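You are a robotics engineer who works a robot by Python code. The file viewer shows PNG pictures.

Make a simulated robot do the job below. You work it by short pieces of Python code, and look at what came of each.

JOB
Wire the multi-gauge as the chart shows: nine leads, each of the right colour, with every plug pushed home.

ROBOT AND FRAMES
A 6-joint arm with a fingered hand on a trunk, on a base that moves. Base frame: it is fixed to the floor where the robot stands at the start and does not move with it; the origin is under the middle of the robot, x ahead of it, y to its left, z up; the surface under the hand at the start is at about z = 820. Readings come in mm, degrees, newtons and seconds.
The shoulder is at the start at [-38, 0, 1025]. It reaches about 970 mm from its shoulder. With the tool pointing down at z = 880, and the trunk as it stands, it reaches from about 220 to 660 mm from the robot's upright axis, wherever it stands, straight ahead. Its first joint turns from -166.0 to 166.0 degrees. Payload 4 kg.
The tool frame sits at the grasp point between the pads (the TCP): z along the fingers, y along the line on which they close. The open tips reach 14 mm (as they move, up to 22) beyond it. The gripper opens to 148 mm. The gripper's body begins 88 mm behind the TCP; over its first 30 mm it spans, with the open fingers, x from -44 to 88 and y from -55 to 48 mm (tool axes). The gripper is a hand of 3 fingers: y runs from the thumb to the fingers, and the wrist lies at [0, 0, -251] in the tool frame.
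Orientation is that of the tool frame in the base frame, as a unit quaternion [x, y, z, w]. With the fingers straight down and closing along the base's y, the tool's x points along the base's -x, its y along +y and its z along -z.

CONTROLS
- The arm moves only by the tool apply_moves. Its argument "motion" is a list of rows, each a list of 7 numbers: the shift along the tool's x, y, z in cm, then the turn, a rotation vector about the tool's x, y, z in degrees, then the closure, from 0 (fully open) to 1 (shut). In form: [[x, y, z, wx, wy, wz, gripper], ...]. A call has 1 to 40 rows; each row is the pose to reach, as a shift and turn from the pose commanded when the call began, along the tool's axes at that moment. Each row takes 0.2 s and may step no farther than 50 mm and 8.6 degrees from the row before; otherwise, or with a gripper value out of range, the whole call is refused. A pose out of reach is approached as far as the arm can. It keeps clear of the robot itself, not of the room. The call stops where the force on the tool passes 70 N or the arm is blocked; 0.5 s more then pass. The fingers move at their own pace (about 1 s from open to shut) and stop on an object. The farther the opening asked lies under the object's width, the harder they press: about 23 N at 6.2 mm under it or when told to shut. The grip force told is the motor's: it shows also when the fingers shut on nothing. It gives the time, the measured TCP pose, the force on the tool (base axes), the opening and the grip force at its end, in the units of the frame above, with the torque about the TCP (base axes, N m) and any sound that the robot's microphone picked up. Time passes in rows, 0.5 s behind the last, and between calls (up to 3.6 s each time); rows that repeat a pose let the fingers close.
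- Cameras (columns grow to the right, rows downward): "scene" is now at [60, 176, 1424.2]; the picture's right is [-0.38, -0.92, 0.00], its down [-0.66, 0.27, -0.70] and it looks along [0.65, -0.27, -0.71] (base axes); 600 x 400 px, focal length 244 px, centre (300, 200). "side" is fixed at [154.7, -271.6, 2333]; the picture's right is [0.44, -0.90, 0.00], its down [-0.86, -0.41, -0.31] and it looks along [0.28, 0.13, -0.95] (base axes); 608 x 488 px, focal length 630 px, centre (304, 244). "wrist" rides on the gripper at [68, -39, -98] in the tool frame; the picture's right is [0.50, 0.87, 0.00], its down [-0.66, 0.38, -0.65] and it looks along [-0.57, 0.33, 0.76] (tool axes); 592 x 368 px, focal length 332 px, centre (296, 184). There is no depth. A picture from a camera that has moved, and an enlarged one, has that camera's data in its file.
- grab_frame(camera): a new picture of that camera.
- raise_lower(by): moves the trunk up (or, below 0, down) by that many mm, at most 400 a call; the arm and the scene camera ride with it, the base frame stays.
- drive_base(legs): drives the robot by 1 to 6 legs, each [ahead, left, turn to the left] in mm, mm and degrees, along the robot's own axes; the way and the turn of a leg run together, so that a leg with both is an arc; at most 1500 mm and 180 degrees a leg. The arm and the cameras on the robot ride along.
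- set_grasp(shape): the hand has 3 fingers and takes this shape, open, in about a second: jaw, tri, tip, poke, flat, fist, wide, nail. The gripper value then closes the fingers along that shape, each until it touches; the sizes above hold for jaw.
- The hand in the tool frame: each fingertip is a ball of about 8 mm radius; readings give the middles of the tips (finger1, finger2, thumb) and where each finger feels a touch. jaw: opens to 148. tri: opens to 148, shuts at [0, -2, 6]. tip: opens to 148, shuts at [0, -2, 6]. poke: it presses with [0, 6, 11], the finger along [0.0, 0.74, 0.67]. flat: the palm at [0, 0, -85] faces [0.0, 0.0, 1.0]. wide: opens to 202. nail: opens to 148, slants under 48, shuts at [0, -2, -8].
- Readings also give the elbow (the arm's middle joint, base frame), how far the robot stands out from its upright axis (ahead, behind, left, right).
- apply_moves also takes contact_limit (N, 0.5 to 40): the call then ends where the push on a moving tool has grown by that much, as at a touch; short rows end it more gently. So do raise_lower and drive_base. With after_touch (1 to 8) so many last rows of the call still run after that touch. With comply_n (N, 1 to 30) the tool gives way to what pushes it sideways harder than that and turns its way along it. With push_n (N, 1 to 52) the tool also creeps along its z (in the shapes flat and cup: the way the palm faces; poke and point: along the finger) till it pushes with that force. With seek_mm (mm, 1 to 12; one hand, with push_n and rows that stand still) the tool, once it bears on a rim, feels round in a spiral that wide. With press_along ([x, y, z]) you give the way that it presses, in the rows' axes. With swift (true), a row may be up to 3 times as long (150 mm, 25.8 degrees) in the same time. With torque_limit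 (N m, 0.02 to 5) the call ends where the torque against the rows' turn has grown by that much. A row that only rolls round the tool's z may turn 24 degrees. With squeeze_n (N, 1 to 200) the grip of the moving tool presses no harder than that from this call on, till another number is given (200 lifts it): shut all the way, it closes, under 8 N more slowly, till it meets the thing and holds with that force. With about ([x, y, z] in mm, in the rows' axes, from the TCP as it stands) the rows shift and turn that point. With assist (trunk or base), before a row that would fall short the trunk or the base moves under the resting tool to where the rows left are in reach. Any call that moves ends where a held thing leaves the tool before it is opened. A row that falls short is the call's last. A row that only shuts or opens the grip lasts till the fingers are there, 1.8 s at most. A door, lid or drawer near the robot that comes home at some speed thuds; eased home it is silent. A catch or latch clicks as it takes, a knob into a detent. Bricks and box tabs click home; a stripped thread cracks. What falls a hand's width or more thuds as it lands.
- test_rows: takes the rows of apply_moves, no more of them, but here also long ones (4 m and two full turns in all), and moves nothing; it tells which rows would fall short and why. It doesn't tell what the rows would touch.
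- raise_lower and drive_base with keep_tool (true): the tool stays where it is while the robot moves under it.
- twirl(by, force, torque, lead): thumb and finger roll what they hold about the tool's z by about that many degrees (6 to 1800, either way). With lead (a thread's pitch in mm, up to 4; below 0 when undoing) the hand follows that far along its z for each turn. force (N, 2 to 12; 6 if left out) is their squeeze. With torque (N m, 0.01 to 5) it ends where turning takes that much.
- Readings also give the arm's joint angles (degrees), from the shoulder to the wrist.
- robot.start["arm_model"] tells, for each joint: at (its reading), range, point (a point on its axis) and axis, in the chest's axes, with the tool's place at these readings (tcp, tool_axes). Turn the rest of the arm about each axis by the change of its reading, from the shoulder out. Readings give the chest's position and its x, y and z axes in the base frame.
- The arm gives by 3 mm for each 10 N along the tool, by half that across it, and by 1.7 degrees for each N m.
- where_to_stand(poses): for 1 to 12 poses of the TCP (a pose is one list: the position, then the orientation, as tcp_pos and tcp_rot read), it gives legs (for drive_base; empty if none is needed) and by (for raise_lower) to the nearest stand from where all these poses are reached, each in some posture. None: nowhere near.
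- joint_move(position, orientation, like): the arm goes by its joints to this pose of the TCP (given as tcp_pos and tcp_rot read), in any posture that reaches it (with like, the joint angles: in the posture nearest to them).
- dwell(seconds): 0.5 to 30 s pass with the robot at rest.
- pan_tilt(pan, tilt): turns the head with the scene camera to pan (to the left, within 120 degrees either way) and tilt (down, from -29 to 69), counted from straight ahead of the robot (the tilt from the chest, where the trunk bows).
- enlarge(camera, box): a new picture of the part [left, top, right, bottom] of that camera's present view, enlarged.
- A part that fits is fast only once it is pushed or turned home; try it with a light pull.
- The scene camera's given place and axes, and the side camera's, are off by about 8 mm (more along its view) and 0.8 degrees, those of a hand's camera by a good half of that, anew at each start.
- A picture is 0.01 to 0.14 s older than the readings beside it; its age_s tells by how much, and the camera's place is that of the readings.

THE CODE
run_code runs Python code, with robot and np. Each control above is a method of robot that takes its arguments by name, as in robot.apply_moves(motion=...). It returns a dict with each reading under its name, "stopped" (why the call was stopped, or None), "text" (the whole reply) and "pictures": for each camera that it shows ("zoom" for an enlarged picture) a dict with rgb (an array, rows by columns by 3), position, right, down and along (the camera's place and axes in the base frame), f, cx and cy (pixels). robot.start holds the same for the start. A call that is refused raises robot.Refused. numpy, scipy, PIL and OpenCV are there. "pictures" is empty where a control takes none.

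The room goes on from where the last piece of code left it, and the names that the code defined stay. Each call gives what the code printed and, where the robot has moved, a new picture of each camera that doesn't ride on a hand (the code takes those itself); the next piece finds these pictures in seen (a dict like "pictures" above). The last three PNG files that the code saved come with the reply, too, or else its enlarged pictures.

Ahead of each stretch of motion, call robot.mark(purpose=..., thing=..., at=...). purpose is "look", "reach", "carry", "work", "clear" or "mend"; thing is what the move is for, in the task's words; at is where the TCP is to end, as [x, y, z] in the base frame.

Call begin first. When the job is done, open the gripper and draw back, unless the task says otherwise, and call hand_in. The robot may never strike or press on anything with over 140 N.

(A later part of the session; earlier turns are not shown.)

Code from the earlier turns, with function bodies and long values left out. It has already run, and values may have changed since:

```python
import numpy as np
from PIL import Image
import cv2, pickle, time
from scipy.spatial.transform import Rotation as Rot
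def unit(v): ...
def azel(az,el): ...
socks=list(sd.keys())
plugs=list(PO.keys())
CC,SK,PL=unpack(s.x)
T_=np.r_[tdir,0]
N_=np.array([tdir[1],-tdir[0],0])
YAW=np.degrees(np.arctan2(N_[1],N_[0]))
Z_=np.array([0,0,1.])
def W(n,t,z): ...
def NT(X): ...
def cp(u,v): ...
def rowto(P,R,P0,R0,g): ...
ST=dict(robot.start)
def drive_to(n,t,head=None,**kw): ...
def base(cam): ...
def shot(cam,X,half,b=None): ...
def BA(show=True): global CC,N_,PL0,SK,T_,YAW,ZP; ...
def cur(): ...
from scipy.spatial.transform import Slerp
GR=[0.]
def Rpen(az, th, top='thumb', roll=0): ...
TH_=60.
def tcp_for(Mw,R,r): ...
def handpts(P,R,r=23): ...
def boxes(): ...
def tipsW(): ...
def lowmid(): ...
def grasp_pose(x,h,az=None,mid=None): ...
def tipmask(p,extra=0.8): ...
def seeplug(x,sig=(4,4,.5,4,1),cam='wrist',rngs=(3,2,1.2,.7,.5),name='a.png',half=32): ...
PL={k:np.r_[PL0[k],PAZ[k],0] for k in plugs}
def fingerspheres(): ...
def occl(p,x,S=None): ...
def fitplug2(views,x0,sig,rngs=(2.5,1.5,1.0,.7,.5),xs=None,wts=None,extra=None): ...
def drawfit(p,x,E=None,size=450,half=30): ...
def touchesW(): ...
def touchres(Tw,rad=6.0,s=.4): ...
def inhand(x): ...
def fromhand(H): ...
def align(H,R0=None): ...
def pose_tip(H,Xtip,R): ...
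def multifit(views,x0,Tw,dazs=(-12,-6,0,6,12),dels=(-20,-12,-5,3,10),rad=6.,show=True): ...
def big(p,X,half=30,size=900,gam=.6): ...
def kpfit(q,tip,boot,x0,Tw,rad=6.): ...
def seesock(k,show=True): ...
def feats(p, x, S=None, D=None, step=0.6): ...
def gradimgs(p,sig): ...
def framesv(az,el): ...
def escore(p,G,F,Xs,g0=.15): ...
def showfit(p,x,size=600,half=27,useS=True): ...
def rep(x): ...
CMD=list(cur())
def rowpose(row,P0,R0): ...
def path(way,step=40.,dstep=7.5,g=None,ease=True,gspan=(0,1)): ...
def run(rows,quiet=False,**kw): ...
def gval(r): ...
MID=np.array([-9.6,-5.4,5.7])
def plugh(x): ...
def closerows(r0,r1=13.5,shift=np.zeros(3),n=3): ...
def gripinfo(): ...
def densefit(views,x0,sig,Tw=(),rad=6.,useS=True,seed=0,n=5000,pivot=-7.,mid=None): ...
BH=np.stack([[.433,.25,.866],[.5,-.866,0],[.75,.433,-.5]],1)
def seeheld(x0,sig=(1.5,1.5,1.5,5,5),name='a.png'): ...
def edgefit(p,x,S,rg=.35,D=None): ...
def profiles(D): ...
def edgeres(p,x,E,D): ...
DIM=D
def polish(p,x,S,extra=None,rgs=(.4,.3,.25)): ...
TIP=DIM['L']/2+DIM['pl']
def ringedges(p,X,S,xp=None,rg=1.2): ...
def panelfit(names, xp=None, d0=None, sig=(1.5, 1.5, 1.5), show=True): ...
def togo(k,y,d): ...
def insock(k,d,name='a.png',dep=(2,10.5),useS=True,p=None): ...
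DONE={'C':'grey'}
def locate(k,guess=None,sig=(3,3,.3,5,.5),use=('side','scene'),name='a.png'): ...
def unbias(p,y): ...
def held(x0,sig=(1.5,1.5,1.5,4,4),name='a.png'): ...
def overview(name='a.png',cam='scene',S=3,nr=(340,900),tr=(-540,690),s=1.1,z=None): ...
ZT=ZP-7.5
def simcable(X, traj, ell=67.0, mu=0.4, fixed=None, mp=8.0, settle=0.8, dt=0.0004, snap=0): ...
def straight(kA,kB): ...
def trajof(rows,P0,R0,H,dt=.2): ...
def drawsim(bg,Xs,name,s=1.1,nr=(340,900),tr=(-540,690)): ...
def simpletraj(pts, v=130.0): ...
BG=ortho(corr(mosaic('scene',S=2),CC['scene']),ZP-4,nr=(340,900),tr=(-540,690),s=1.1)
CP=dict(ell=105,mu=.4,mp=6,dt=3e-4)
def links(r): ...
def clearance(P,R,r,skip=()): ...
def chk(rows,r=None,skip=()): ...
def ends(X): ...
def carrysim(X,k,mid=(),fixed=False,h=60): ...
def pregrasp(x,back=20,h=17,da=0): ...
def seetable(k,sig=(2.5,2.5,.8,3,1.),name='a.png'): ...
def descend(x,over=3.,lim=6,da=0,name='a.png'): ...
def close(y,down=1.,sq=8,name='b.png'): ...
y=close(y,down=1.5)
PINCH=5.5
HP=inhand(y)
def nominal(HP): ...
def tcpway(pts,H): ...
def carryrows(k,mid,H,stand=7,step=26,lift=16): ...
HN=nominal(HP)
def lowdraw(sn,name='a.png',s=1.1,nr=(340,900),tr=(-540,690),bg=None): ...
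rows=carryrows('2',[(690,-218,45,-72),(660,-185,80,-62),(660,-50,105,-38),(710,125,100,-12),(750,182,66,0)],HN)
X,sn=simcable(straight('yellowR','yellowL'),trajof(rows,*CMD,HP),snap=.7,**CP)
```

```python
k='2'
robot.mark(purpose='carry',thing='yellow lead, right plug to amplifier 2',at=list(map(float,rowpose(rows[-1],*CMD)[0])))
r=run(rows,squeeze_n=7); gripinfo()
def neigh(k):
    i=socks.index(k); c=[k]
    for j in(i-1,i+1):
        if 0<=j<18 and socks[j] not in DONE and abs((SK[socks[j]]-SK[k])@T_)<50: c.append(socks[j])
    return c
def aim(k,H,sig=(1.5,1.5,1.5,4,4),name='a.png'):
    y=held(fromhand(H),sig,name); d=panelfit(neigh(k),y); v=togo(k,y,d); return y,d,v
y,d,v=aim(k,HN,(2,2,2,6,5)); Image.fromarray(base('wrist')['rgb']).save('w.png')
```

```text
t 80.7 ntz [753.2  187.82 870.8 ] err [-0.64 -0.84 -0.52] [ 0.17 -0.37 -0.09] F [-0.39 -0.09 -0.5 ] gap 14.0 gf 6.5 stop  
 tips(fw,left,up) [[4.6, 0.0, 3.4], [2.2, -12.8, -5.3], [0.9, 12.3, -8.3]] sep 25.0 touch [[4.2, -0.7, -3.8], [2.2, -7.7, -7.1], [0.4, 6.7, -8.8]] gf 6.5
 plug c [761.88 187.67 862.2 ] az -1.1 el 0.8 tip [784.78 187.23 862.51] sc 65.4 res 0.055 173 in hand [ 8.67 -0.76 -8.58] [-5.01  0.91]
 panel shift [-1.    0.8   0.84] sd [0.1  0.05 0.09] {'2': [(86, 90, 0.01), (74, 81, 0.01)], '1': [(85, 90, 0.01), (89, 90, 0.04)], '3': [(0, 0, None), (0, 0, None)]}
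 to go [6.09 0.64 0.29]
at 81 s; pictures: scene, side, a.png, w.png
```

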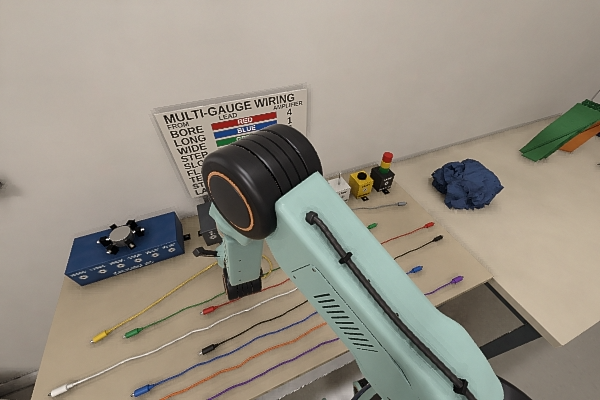

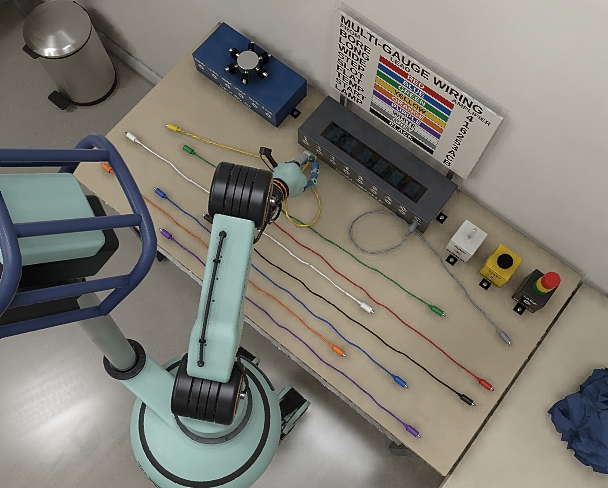

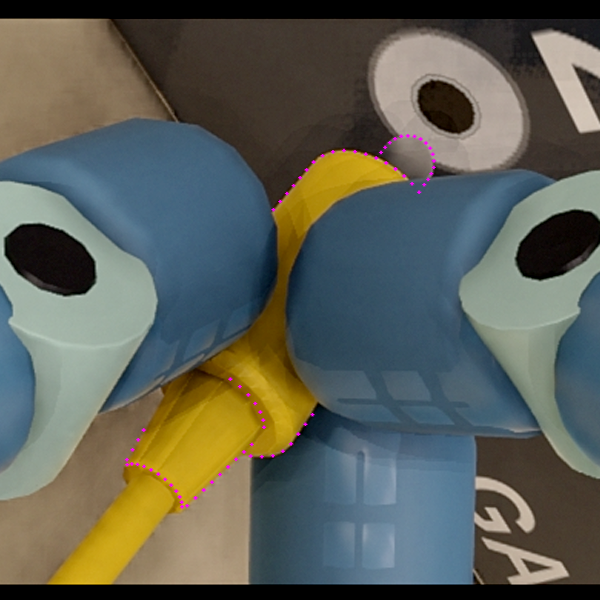

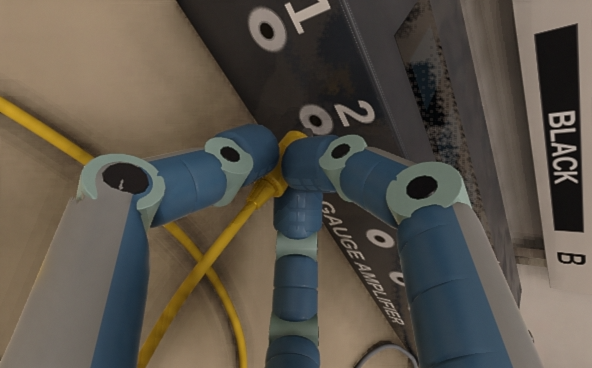

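```python
def feed(k,y,v,depth=4.5,lim=4.5,up=.8):
    P,R=CMD; H=inhand(y); a=azel(*y[3:]); w=np.cross(a,N_); dR=Rot.from_rotvec(w*(np.linalg.norm(w)>np.radians(1.2))).as_matrix()
    tip=P+R@(H[0]+H[1]*TIP); rows=[]; R2=dR@R; s0=max(v[0]-1.5,0)
    ss=[(s0*f,f,0) for f in np.linspace(0,1,max(1,int(np.ceil(s0/3)))+1)[1:]]+[(s,1,np.clip((s-v[0]-2)/2.5,0,1)*up) for s in np.arange(s0+1.5,v[0]+depth+2.6,1.5)]
    for s,f,u in ss:
        Rr=Rot.from_rotvec(Rot.from_matrix(dR).as_rotvec()*f).as_matrix()@R; X=tip+W(s,v[1]*f,v[2]*f+u)
        rows.append(rowto(X-Rr@(H[0]+H[1]*TIP),Rr,P,R,1.))
    r=run(rows,contact_limit=lim); gripinfo(); return H
def insock(k,d,name='a.png',dep=(2,10.),useS=True,p=None):
    Xm=SK[k]+W(*d); pw=p or shot('wrist',Xm-N_*15,26); S=fingerspheres() if useS else None; rng=np.random.default_rng(0); cam=pw['position']
    def toX(U):
        az=U[:,1]+YAW; A=framesv(az,U[:,2])[:,0]; c=Xm+np.outer(U[:,3],T_)+np.outer(U[:,4],Z_)+A*(U[:,:1]-TIP); return np.c_[cam+(c-cam)/1.011,az,U[:,2]]
    n=6000; U=np.c_[rng.uniform(*dep,n*4),rng.normal(0,4,n*4),rng.normal(2,5,n*4),rng.normal(0,.3,(n*4,2))]; best=toX(np.array([[np.mean(dep),0,2,0,0.]]))[0]
    for it,(bl,jit) in enumerate(((.4,.4),(.35,.3),(.25,.2),(.2,.1),(.15,.05),(.12,.03),(.12,.01))):
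        F=feats(pw,best,S); m=F[2]!=1; F=(F[0][m],F[1][m],F[2][m],F[3]); X=toX(U)
        sc=escore(pw,gradimgs(pw,max(.9,bl*F[3])),F,X).sum(1)-.5*((U[:,3:]/.25)**2).sum(1)-(np.maximum(0,U[:,0]-10.1)/.1)**2; o=np.argsort(-sc)[:max(12,200>>it)]; best=X[o[0]]; El=U[o]
        U=np.vstack([El,El[rng.integers(len(El),size=n)]+rng.normal(size=(n,5))*[1.5,4,4,.3,.3]*jit])
    u=El[0]
    if name: Image.fromarray(showfit(pw,best,600,useS=useS)).save(name)
    best=unbias(pw,best); h=inhand(best)[0]@BH; print(f' in socket {k}: depth {u[0]:.1f} az {u[1]:.1f} el {u[2]:.1f} off {u[3:]} score {sc[o[0]]:.0f}/{len(F[0])} in hand {h}')
    return best,u
robot.mark(purpose='work',thing='yellow lead, plug into amplifier 2',at=list(map(float,cur()[0]+N_*16)))
H=feed(k,y,v)
y,d,v=aim(k,H); y2,u=insock(k,d,'b.png',dep=(0,7))
```

```text
t 83.3 ntz [765.65 186.75 871.1 ] err [-0.39 -1.95 -1.74] [ 0.13  0.05 -0.07] F [-4.16  0.7   1.2 ] gap 14.1 gf 7.0 stop  
 tips(fw,left,up) [[2.0, 0.7, 3.3], [0.9, -12.3, -6.3], [0.9, 12.3, -8.3]] sep 24.5 touch [[3.0, 0.0, -3.4], [2.2, -6.1, -7.6], [1.8, 6.2, -8.3]] gf 7.0
 plug c [772.72 186.21 863.14] az 3.4 el -2.0 tip [795.56 187.57 862.34] sc 65.3 res 0.083 182 in hand [ 7.17 -1.19 -7.79] [-1.65 -0.7 ]
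 panel shift [0.04 0.83 1.04] sd [0.07 0.04 0.08] {'2': [(17, 18, 0.04), (41, 47, 0.01)], '1': [(87, 90, 0.01), (88, 90, 0.01)], '3': [(0, 0, None), (22, 23, 0.03)]}
 to go [-3.66  0.34  0.66]
 in socket 2: depth 3.4 az 3.5 el -1.5 off [-0.28  0.04] score 55/94 in hand [ 6.94 -0.94 -7.4 ]
at 83 s; pictures: scene, side, a.png, b.png
```

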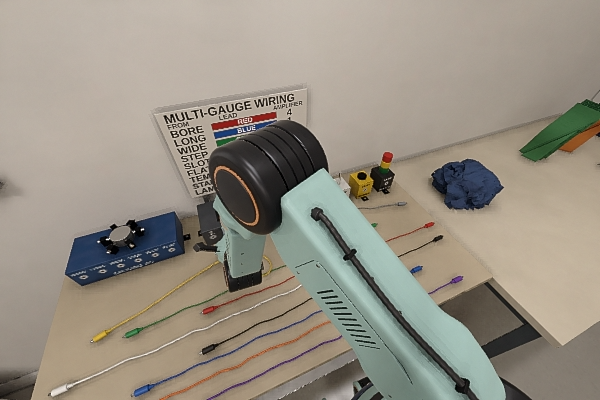

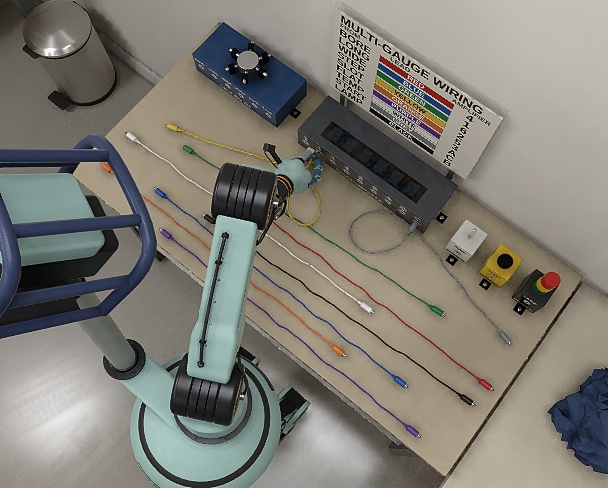

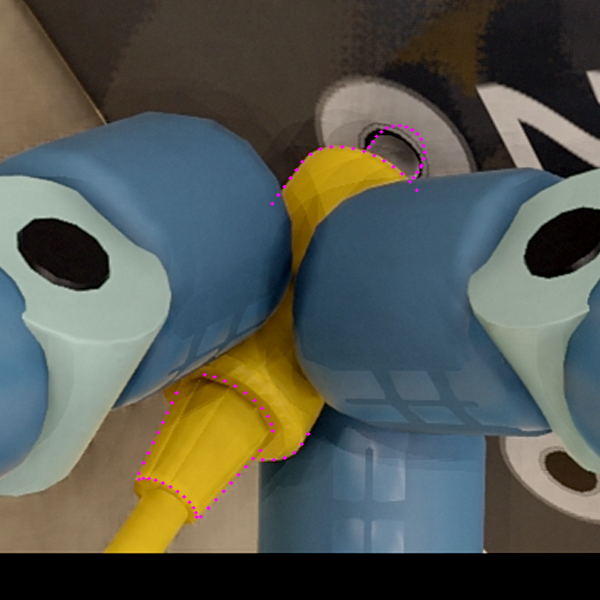

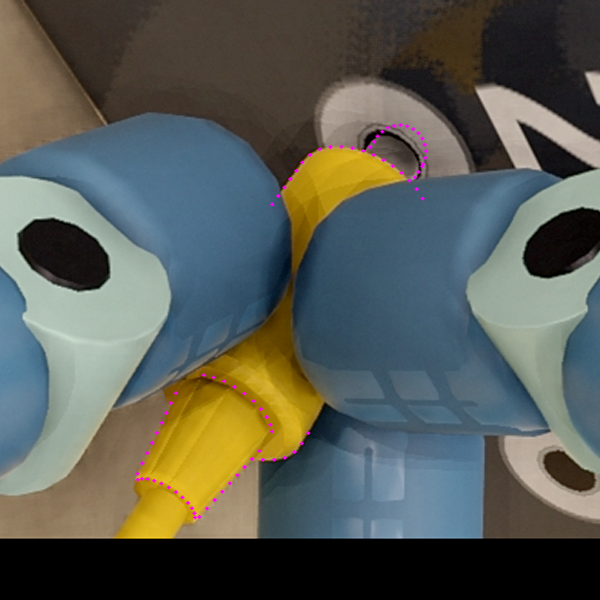

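```python
def push(u,dist,sq=13,lim=None,up=0.,hold=2):
    P,R=CMD; L=36.-u[0]-(PINCH); dt=np.clip(np.radians(u[1])*L,-2,2); dz=np.clip(np.radians(u[2]-1)*L,-1.5,2.5)
    n=max(2,int(np.ceil(dist/1.5))); rows=[rowto(P+W(dist*f,dt*min(1,f*n/2),dz*min(1,f*n/2)+up*f),R,P,R,1.) for f in np.linspace(0,1,n+1)[1:]]
    kw=dict(squeeze_n=sq); 
    if lim: kw['contact_limit']=lim
    r=run(rows+[rows[-1]]*hold,**kw); gripinfo(); 
    if 'mean force' in r: print(' mean F',NT(r['mean force']))
    return r
r=push(u,6.,sq=12)
d=panelfit(['1'],y); y,u=insock(k,d,'b.png',dep=(3,10))
```

```text
t 84.8 ntz [769.51 187.83 871.2 ] err [-2.54 -2.52 -0.46] [ 0.12  0.14 -0.36] F [-6.82 -1.14  1.9 ] gap 13.7 gf 12.1 stop  
 tips(fw,left,up) [[-0.5, -0.2, 1.3], [0.9, -12.3, -6.3], [0.8, 10.4, -7.6]] sep 22.7 touch [None, [6.6, -7.3, -10.4], [0.2, 4.8, -8.1]] gf 12.1
 mean F [-7.32 -1.75  0.72]
 panel shift [-1.52  0.57  0.4 ] sd [0.29 0.06 0.32] {'1': [(88, 90, 0.01), (87, 90, 0.01)]}
 in socket 2: depth 4.2 az 3.1 el 7.7 off [-0.01 -0.04] score 43/75 in hand [  2.53  -1.43 -11.31]
at 85 s; pictures: scene, side, b.png
```

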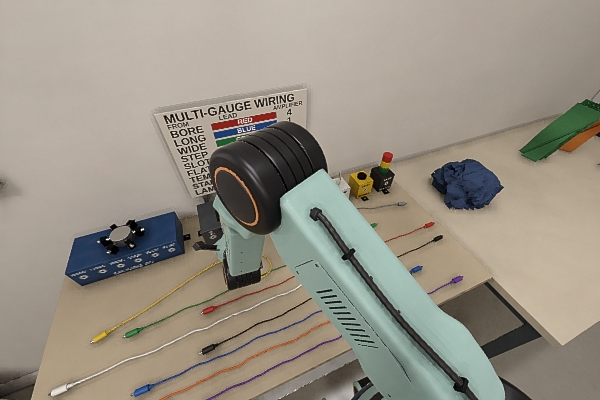

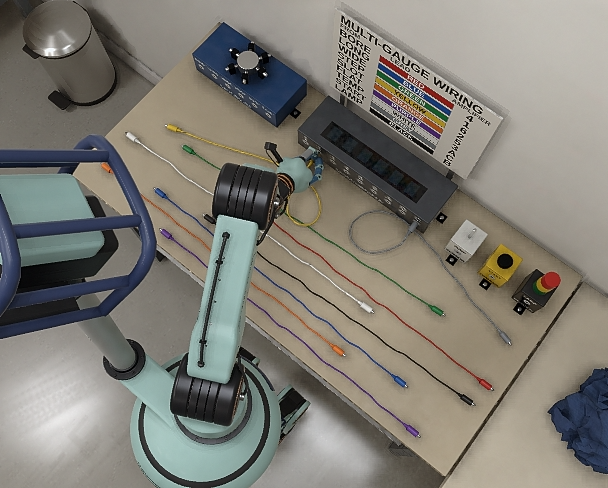

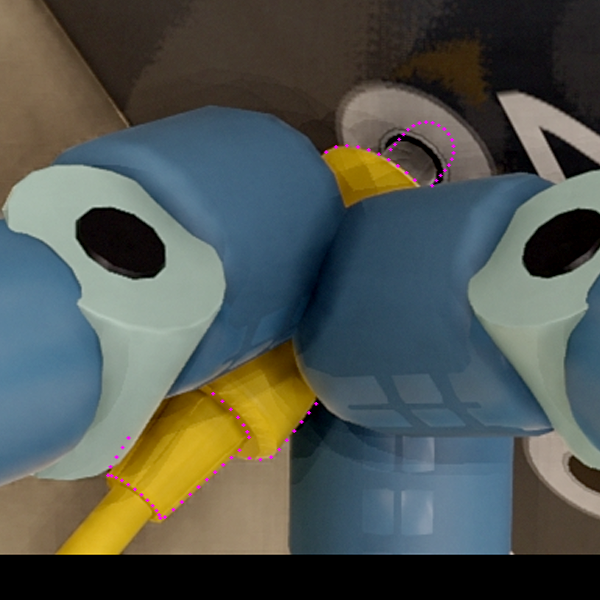

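```python
robot.mark(purpose='work',thing='yellow lead, push plug home in amplifier 2',at=list(map(float,cur()[0]-N_*8)))
P,R=CMD; Rc=Rpen(YAW,TH_,'f1'); Rm=Slerp([0,1],Rot.from_matrix([R,Rc]))(.5).as_matrix()
rows=[rowto(P+W(-4,0,0),R,P,R,gval(12)),rowto(P+W(-6,0,0),R,P,R,gval(17.5)),rowto(P+W(-13,0,-3),Rm,P,R,gval(17.5)),rowto(P+W(-21,0,-5),Rc,P,R,gval(17.5))]
r=run(rows); gripinfo()
d=panelfit(['1'],y); y,u=insock(k,d,'b.png',dep=(2,7))
def bootpt(y,s=7.): return y[:3]-azel(*y[3:])*(DIM['L']/2+s)
print('boot in hand',cur()[1].T@(bootpt(y)-cur()[0])@BH)
```

```text
t 86.2 ntz [750.48 188.53 866.7 ] err [-0.57 -1.82  0.04] [0.31 0.13 0.24] F [-0.37 -0.19  1.3 ] gap 20.4 gf 0.0 stop  
 tips(fw,left,up) [[13.8, -0.8, 12.0], [0.1, -16.1, -12.1], [-0.4, 15.1, -9.8]] sep 31.2 touch [] gf 0.0
 panel shift [0.09 0.52 0.87] sd [0.34 0.08 0.3 ] {'1': [(88, 90, 0.01), (87, 90, 0.01)]}
 in socket 2: depth 4.2 az 2.5 el 9.0 off [ 0.03 -0.13] score 90/139 in hand [23.02 -1.86 -6.88]
boot in hand [  2.79  -2.69 -10.13]
at 86 s; pictures: scene, side, b.png
```

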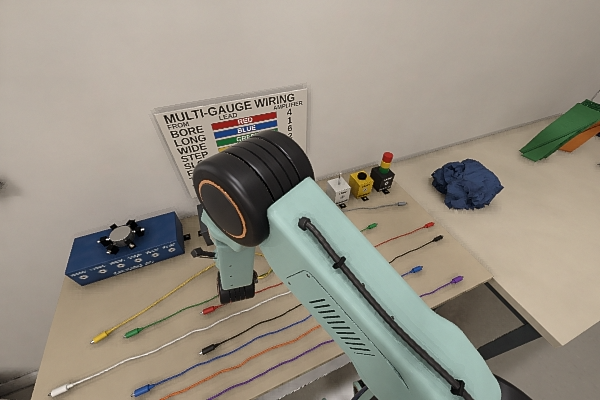

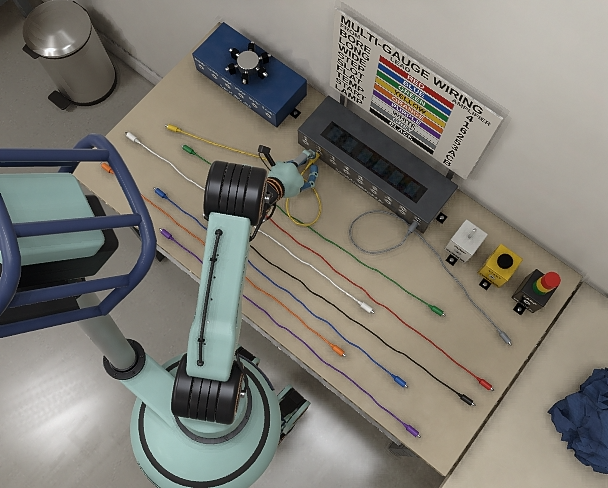

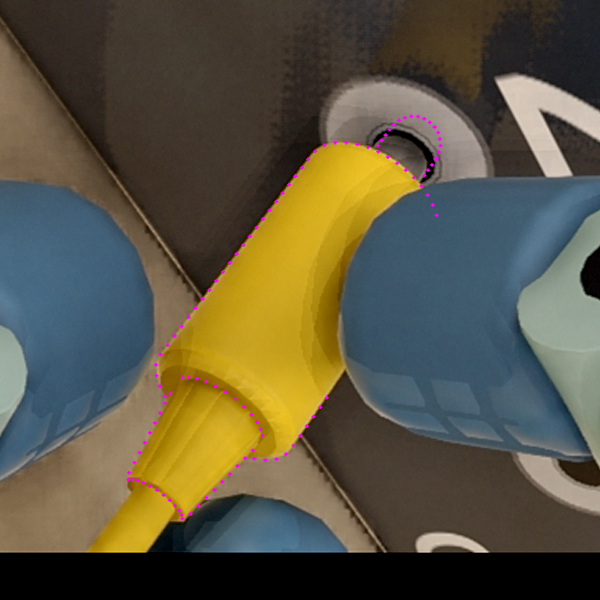

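```python
P,R=CMD
rows=[rowto(P+W(0,-1.5,-3),R,P,R,gval(15)),rowto(P+W(0,-1.5,-3),R,P,R,1.),rowto(P+W(0,-1.5,-3),R,P,R,1.),rowto(P+W(.5,-.7,-.5),R,P,R,1.),rowto(P+W(1.5,0,2),R,P,R,1.)]
r=run(rows,squeeze_n=5); gripinfo()
d=panelfit(['1','2'],y); y,u=insock(k,d,'b.png',dep=(2,7)); print('boot in hand',cur()[1].T@(bootpt(y)-cur()[0])@BH)
```

```text
t 88.6 ntz [750.92 190.17 867.1 ] err [-1.62 -0.18 -1.56] [0.24 0.17 0.07] F [-2.26 -0.   -0.1 ] gap 8.5 gf 5.1 stop  
 tips(fw,left,up) [[9.1, 0.3, 6.7], [2.0, -8.7, -7.3], [2.4, 10.6, -8.6]] sep 19.3 touch [[9.3, 0.2, -0.6], [4.8, -5.2, -7.9], [3.0, 3.0, -8.6]] gf 5.1
 panel shift [-0.55  0.23 -0.16] sd [0.14 0.05 0.12] {'1': [(86, 90, 0.01), (86, 90, 0.01)], '2': [(5, 5, 0.03), (54, 59, -0.02)]}
 in socket 2: depth 3.9 az -2.9 el 0.5 off [-0.02 -0.02] score 57/82 in hand [21.41 -1.96 -5.42]
boot in hand [ 0.94 -0.9  -5.67]
at 89 s; pictures: scene, side, b.png
```

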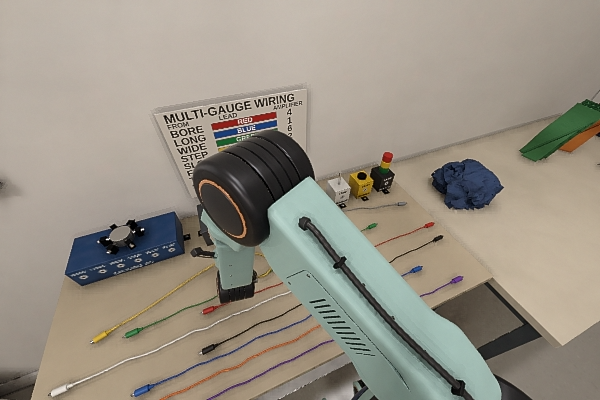

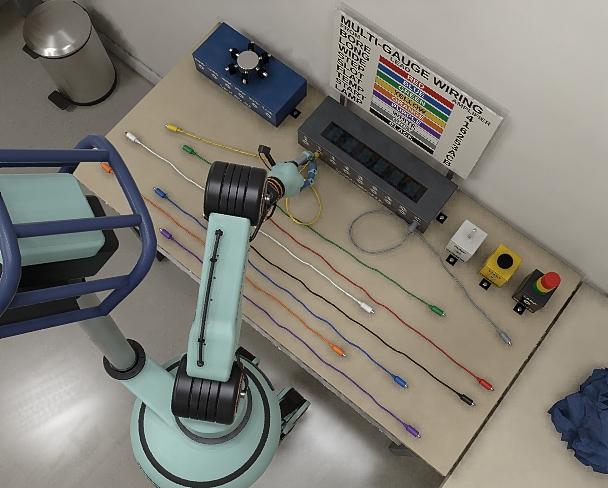

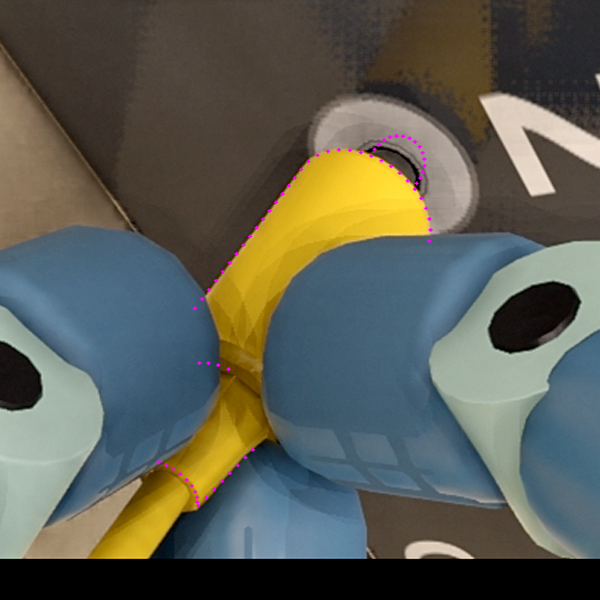

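```python
def push(u,dist,sq=6,lim=None,up=0.,hold=2,L=38.):
    P,R=CMD; dt=np.clip(np.radians(u[1])*L,-2,2); dz=np.clip(np.radians(u[2]-1)*L,-1.5,2.5)
    n=max(2,int(np.ceil(dist/1.8))); rows=[rowto(P+W(dist*f,dt*min(1,f*n/2),dz*min(1,f*n/2)+up*f),R,P,R,1.) for f in np.linspace(0,1,n+1)[1:]]
    kw=dict(squeeze_n=sq); ST.pop('mean force',None)
    if lim: kw['contact_limit']=lim
    r=run(rows+[rows[-1]]*hold,**kw); gripinfo(); 
    if 'mean force' in r: print(' mean F',NT(r['mean force']))
    return r
r=push(u,11.,up=1.2,lim=18)
d=panelfit(['1'],y); y,u=insock(k,d,'b.png',dep=(3,10))
```

```text
t 90.5 ntz [758.81 187.97 867.7 ] err [-4.73 -0.46 -1.83] [0.23 0.42 0.44] F [-11.13  -1.1   -0.1 ] gap 9.0 gf 5.2 stop  
 tips(fw,left,up) [[8.1, 0.5, 5.0], [1.4, -8.1, -8.6], [2.1, 10.0, -7.5]] sep 18.1 touch [[10.0, 1.6, -1.0], [4.0, -4.1, -7.9], [4.2, 4.8, -8.7]] gf 5.2
 mean F [-10.73   0.09  -0.46]
 panel shift [-0.87  0.43  1.29] sd [0.31 0.08 0.31] {'1': [(88, 90, 0.01), (86, 90, 0.01)]}
 in socket 2: depth 9.6 az -0.5 el -0.2 off [-0.07 -0.01] score 53/75 in hand [18.89 -0.57 -4.28]
at 91 s; pictures: scene, side, b.png
```

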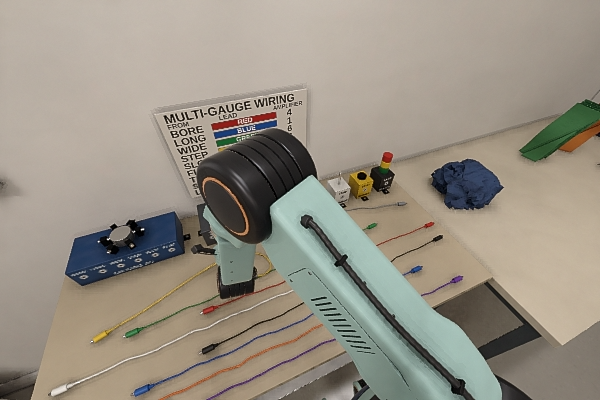

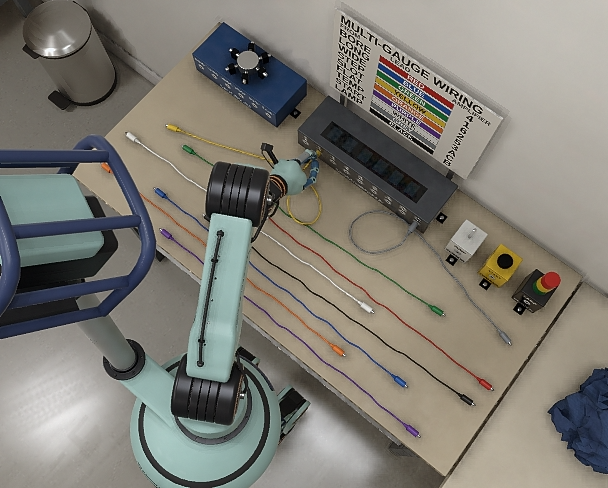

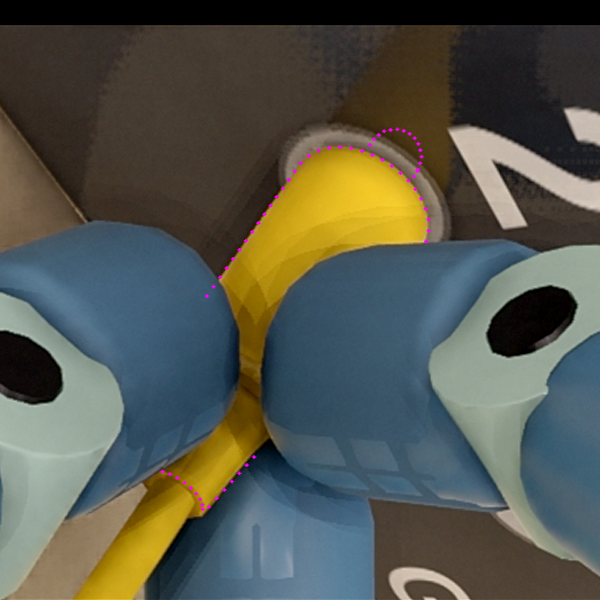

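```python
r=push([0,0,1],2.6,up=.3,lim=10)
d=panelfit(['1'],y); y,u=insock(k,d,'a.png',dep=(7,10))
def pull(dist):
    P,R=CMD; ST.pop('mean force',None)
    r=run([rowto(P+W(-dist*f,0,-min(f,1)*1.2),R,P,R,1.) for f in(.3,.6,.85,1,1,1)],squeeze_n=6); print(' pull mean F',NT(r['mean force'])); return r
F=-NT(ST['mean force'])[0]; r=pull(F*.56+2.5); gripinfo()
d=panelfit(['1'],y); y,u=insock(k,d,'b.png',dep=(7,10))
```

```text
t 91.5 ntz [759.28 188.17 867.7 ] err [-6.87 -0.25 -2.13] [0.25 0.5  0.32] F [-13.61  -1.04  -1.1 ] gap 9.3 gf 5.2 stop  
 tips(fw,left,up) [[8.1, 0.5, 5.0], [1.4, -8.1, -8.6], [2.1, 10.0, -7.5]] sep 18.1 touch [[10.9, 2.0, -1.5], [5.1, -4.5, -9.0], [5.2, 5.8, -8.0]] gf 5.2
 mean F [-13.69  -1.08   0.13]
 panel shift [-1.34 -0.39  0.49] sd [0.31 0.08 0.31] {'1': [(88, 90, 0.01), (85, 90, 0.01)]}
 in socket 2: depth 9.5 az -1.0 el -0.2 off [-0.05  0.01] score 54/76 in hand [17.91 -1.43 -5.04]
t 93.2 ntz [756.39 189.16 867.8 ] err [ 0.41  0.73 -0.83] [0.31 0.13 0.24] F [ 0.87 -1.13  0.1 ] gap 7.1 gf 3.8 stop  
 pull mean F [ 1.59 -0.33  0.42]
 tips(fw,left,up) [[8.3, -1.2, 5.6], [2.7, -9.9, -7.1], [2.4, 9.4, -8.0]] sep 19.3 touch [[10.5, 0.3, -0.8], [2.8, -3.7, -7.4], [2.2, 3.3, -7.5]] gf 3.8
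 panel shift [-1.19  1.98 -0.51] sd [0.32 0.08 0.3 ] {'1': [(87, 90, 0.01), (87, 90, 0.01)]}
 in socket 2: depth 9.4 az -0.5 el 0.7 off [-0.03 -0.04] score 57/81 in hand [20.84 -0.14 -6.52]
at 93 s; pictures: scene, side, a.png, b.png
```

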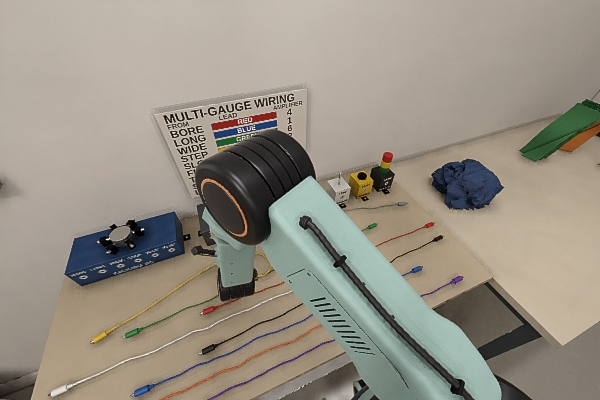

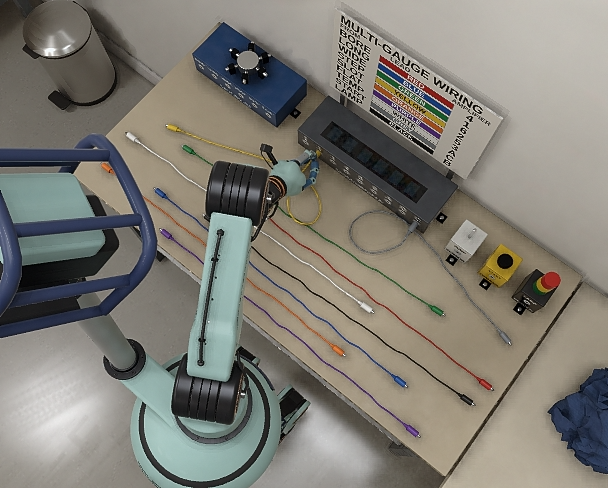

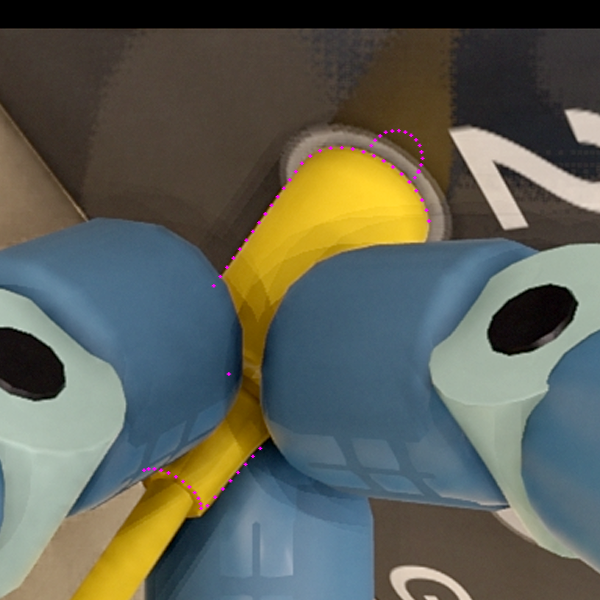

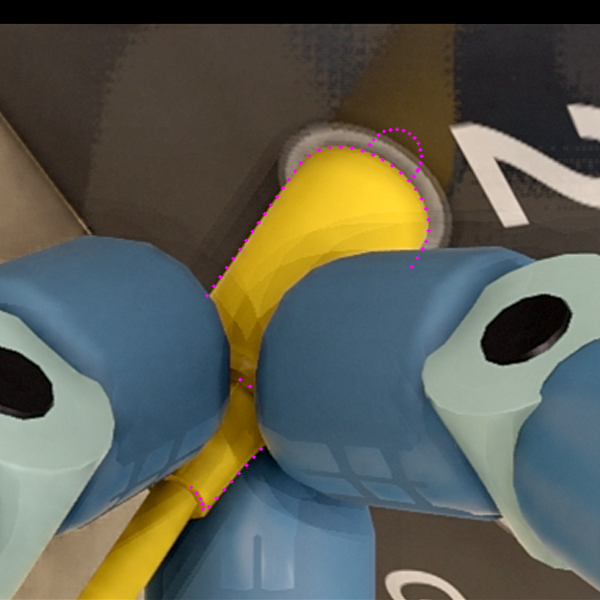

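```python
def releaserows():
    P,R=CMD
    return [rowto(P+W(1.5,0,0),R,P,R,gval(13.5)),rowto(P+W(1,0,2),R,P,R,gval(18)),rowto(P+W(-3,0,12),R,P,R,gval(20)),rowto(P+W(-8,0,26),R,P,R,gval(21.5))]
def chain(rows0,way,**kw):
    P,R=CMD; g=GR[0]; CMD[:]=rowpose(rows0[-1],P,R); GR[0]=rows0[-1][6]
    r1=path(way,**kw); rows=rows0+[rowto(*rowpose(r_,*CMD),P,R,r_[6]) for r_ in r1[(1 if kw.get('ease',True) and len(r1)>4 and kw.get('step',40)<=33 else 0):]]; CMD[:]=[P,R]; GR[0]=g
    return rows
DONE['2']='yellow'
robot.mark(purpose='clear',thing='yellow lead, plug in amplifier 2',at=list(map(float,W(715,270,925))))
rows=chain(releaserows(),[(W(735,205,915),Rpen(YAW+8,TH_,'f1')),(W(705,280,925),Rpen(YAW+35,TH_,'f1'))],step=30); chk(rows,skip=('2',)); r=run(rows)
def drive(n,t):
    P,R=CMD; x,y_,h=ST['robot x, y, heading']; drive_to(n,t); x2,y2,h2=ST['robot x, y, heading']; dR=Rot.from_euler('z',h2-h,degrees=True).as_matrix()
    CMD[:]=[dR@(P-[x,y_,0])+[x2,y2,0],dR@R]; print('err after drive',NT(cur()[0]-CMD[0]))
robot.mark(purpose='reach',thing='yellow lead, left plug',at=list(map(float,W(630,555,840))))
drive(178,70)
m=overview('a.png','scene',S=2); m=overview('b.png','side',S=2)
```

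```text
10 rows; clearance {'amp': (11.3, 0, 1), 'table': (27.7, 27, 0)} | every row is in reach
t 95.6 ntz [704.91 277.95 925.5 ] err [-0.09 -2.05  0.5 ] [-0.27 -0.25 -0.04] F [-0.23 -0.77 -0.4 ] gap 26.9 gf 0.0 stop  
stand [176.33  66.56] -12.8 None
err after drive [ 2.33 -1.27  0.5 ]
at 97 s; pictures: scene, side, a.png, b.png
```

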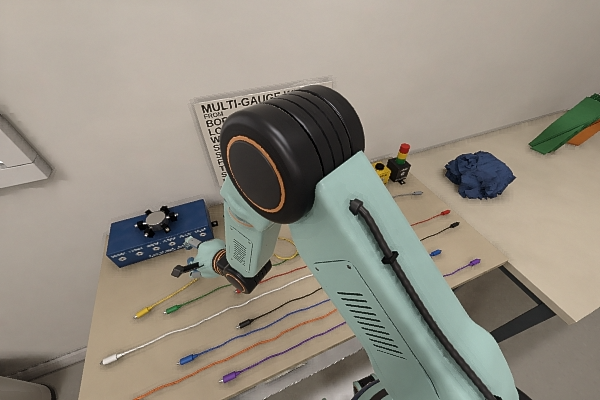

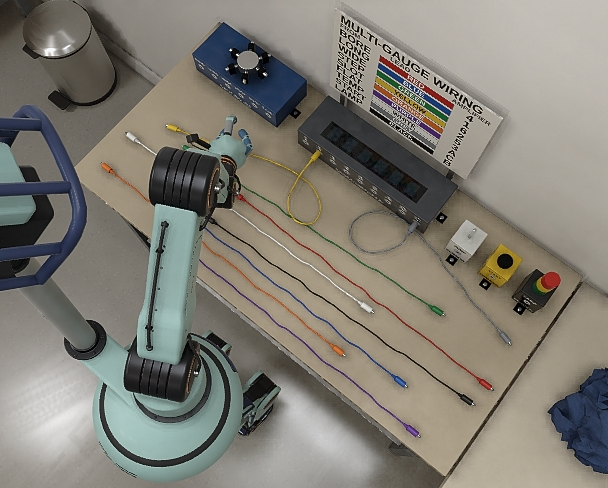

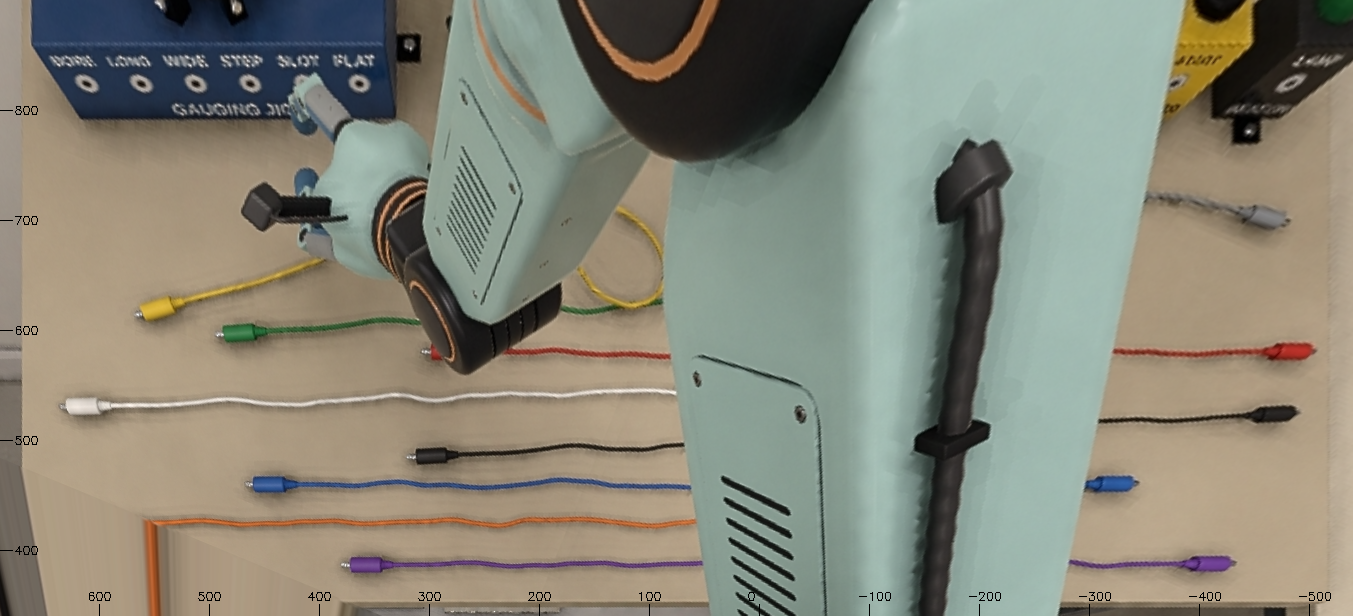

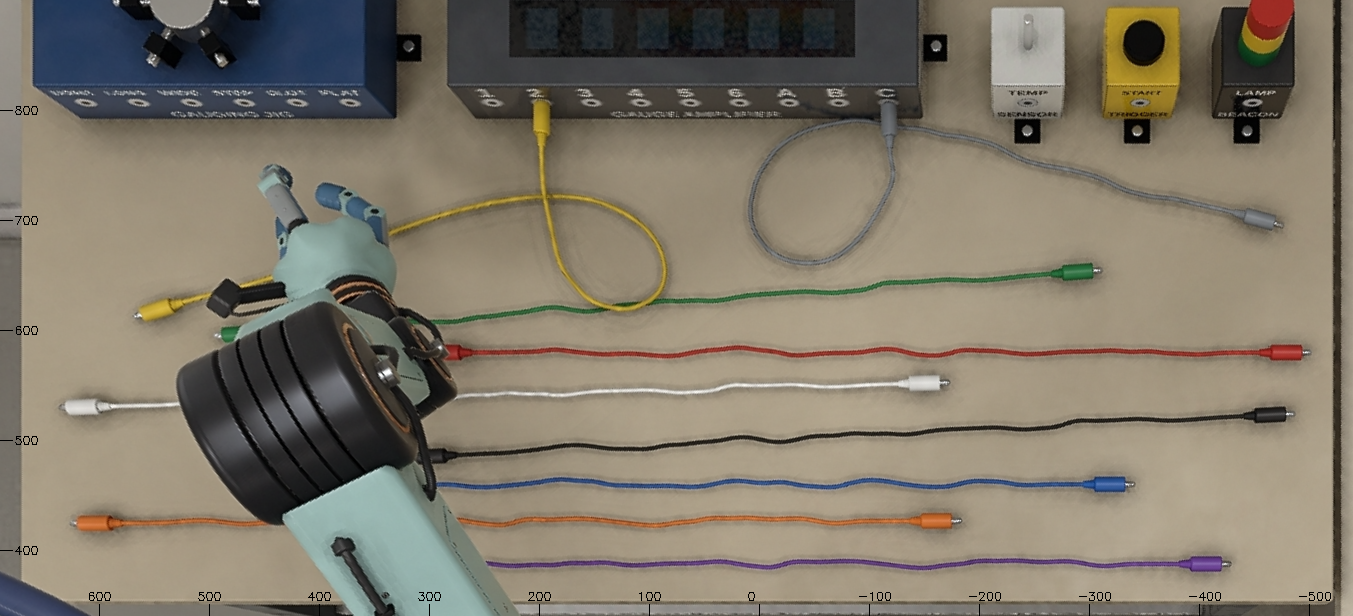

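```python
LOOSE=set(plugs)-{'greyL','yellowR'}
_cl=clearance
def clearance(P,R,r,skip=()):
    o=_cl(P,R,r,skip); L=links(r); X=np.array([P+R@l[:3] for l in L])
    for k in LOOSE:
        if k in skip: continue
        c=PL[k][:3].copy(); c[2]=ZT+7; a=azel(PL[k][3],0); Q=np.array([np.r_[c+a*s,rr] for s,rr in((20,2.6),(9,7),(3,7),(-3,7),(-9,7),(-18,4))])
        dd=(np.linalg.norm(X[:,None]-Q[None,:,:3],axis=2)-Q[:,3]).min(1)-L[:,3]
        if dd.min()<8: o[k]=(round(dd.min(),1),int(dd.argmin()))
    return o
def fmt(o): return {k:(float(v[0]),v[1]) for k,v in o.items()}
def room(k,das=(-12,-6,0,6,12)):
    for da in das: print(da,fmt(clearance(*grasp_pose(PL[k],.5,az=PL[k][3]+da,mid=MID),21.5,(k,))),fmt(clearance(*grasp_pose(PL[k],.5,az=PL[k][3]+da,mid=np.array([-5.8,-3.4,5.7])),13.5,(k,))))
x=locate('yellowL',np.r_[W(620,548,ZP),YAW+103,0]); room('yellowL')
```

```text
side yellowL c [617.47 544.61 828.67] az 107.8 el -0.1 tip [610.48 566.42 828.63] 0.59
scene yellowL c [617.81 544.68 828.6 ] az 105.7 el -0.1 tip [611.62 566.72 828.55] 0.61
-12 {'table': (-1.8, 21), 'greenL': (2.8, 52)} {'table': (-3.1, 27), 'greenL': (-0.9, 53)}
-6 {'table': (-1.8, 21), 'greenL': (-1.2, 56)} {'table': (-3.1, 27), 'greenL': (-5.5, 56)}
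0 {'table': (-1.8, 21), 'greenL': (-4.9, 54)} {'table': (-3.1, 27), 'greenL': (-8.7, 56)}
6 {'table': (-1.8, 21), 'greenL': (-6.5, 56)} {'table': (-3.1, 27), 'greenL': (-9.9, 56)}
12 {'table': (-1.8, 21), 'greenL': (-4.9, 56)} {'table': (-3.1, 27), 'greenL': (-6.3, 56)}
at 97 s; pictures: a.png
```

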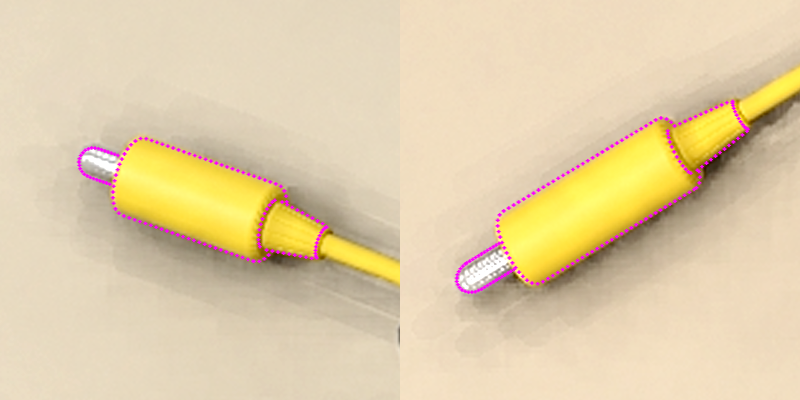

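```python
room('yellowL',(-16,)); DA=-16; x=PL['yellowL']; x[3]+=.7
Pp,Rp=pregrasp(x,back=16,h=19,da=DA)
way=[(W(640,470,905),Rpen(YAW+72,TH_,'f1')),(Pp+Z_*16-T_*8,Rp),(Pp,Rp)]
rows=path(way,step=30); chk(rows,skip=('yellowL',)); r=run(rows)
xg=seetable('yellowL')
PINCH=7.; y=descend(xg,da=DA,name='b.png')
```

```text
-16 {'table': (-1.8, 21), 'greenL': (5.7, 52)} {'table': (-3.1, 27), 'greenL': (2.2, 53)}
11 rows; clearance {'table': (16.7, 21, 10)} | every row is in reach
t 99.9 ntz [621.32 521.48 859.9 ] err [ 1.28 -0.09 -0.16] [ 0.16 -0.12 -0.04] F [ 0.31 -0.03  0.1 ] gap 26.9 gf 0.1 stop  
 table yellowL c [618.21 546.57 825.81] az 107.2 el -0.4 tip [611.43 568.44 825.63] moved [ 0.4   1.89 -2.8 ] 0.9 sc 82.1 res 0.072 223
t 102.2 ntz [620.66 540.61 840.8 ] err [ 1.95 -0.41  0.  ] [ 0.29 -0.19 -0.35] F [ 0.65 -0.16  4.4 ] gap 26.1 gf 0.1 stop stopped in row 7: the force on the tool changed by as much as was aske 
 tips(fw,left,up) [[16.1, 1.4, 16.1], [0.3, -17.1, -12.4], [0.5, 17.2, -11.6]] sep 34.3 touch [None, [-18.3, -32.2, -20.1], [4.8, 17.0, -20.9]] gf 0.1
 at table c [616.78 544.96 827.71] az 106.9 el -0.5 tip [610.11 566.87 827.49] sc 103.9 0.038 280 in hand [  4.34   3.86 -13.1 ] [15.85 -0.75]
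at 102 s; pictures: scene, side, a.png, b.png
```

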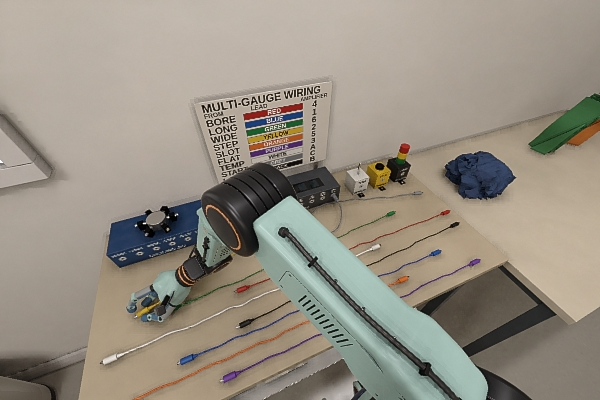

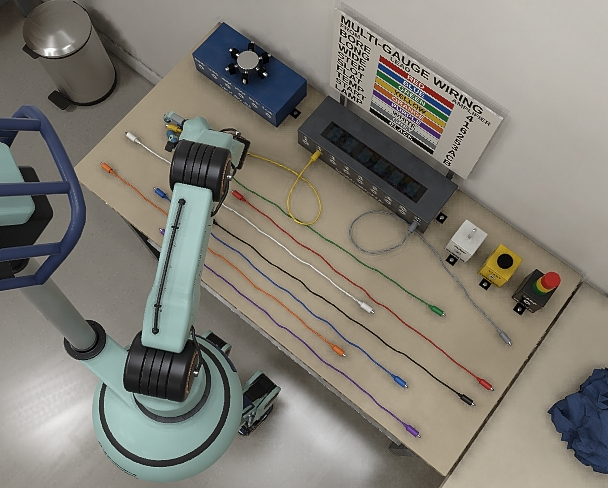

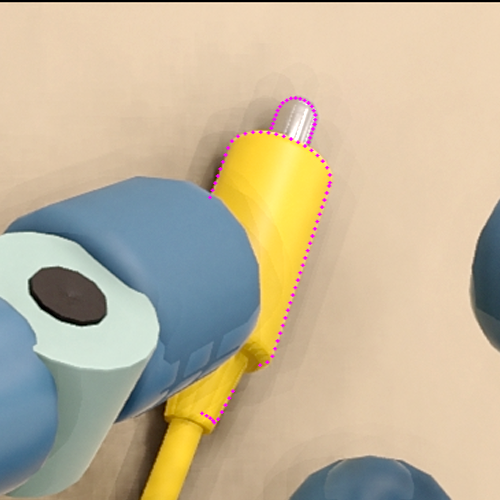

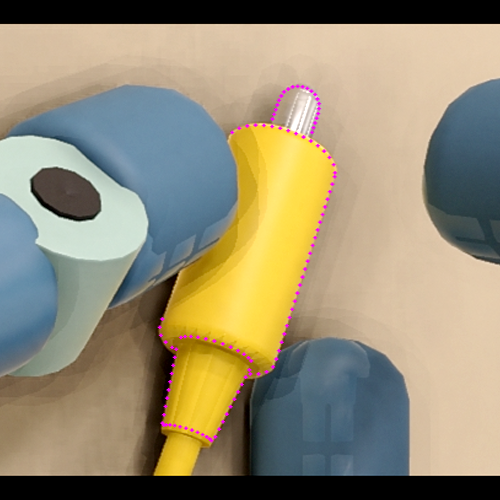

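```python
PINCH=7.5; y=close(y,down=.5,sq=7); HP=inhand(y); HN=nominal(HP); LOOSE.discard('yellowL')
k='STEP'; rows=carryrows(k,[(635,555,45,80),(690,500,62,42),(740,458,56,10)],HN); chk(rows)
```

```text
above axis [0.6 1.4] shift 2.1 -1.0
t 103.6 ntz [619.08 536.76 835.8 ] err [ 2.46 -1.59 -1.7 ] [ 0.24 -0.23 -0.3 ] F [0.03 0.31 2.  ] gap 19.7 gf 6.8 stop  
 tips(fw,left,up) [[8.1, 0.1, 9.2], [0.2, -13.6, -7.9], [0.3, 12.4, -8.1]] sep 26.0 touch [None, [-0.3, -8.2, -8.6], [3.3, 8.4, -13.0]] gf 6.8
 plug c [617.96 543.99 827.45] az 104.1 el -0.7 tip [612.38 566.2  827.18] sc 85.1 res 0.049 229 in hand [ 7.21  1.03 -8.38] [13.07 -0.84]
20 rows; clearance {'table': (6.0, 27, 0)} | every row is in reach
at 104 s; pictures: scene, side, b.png
```

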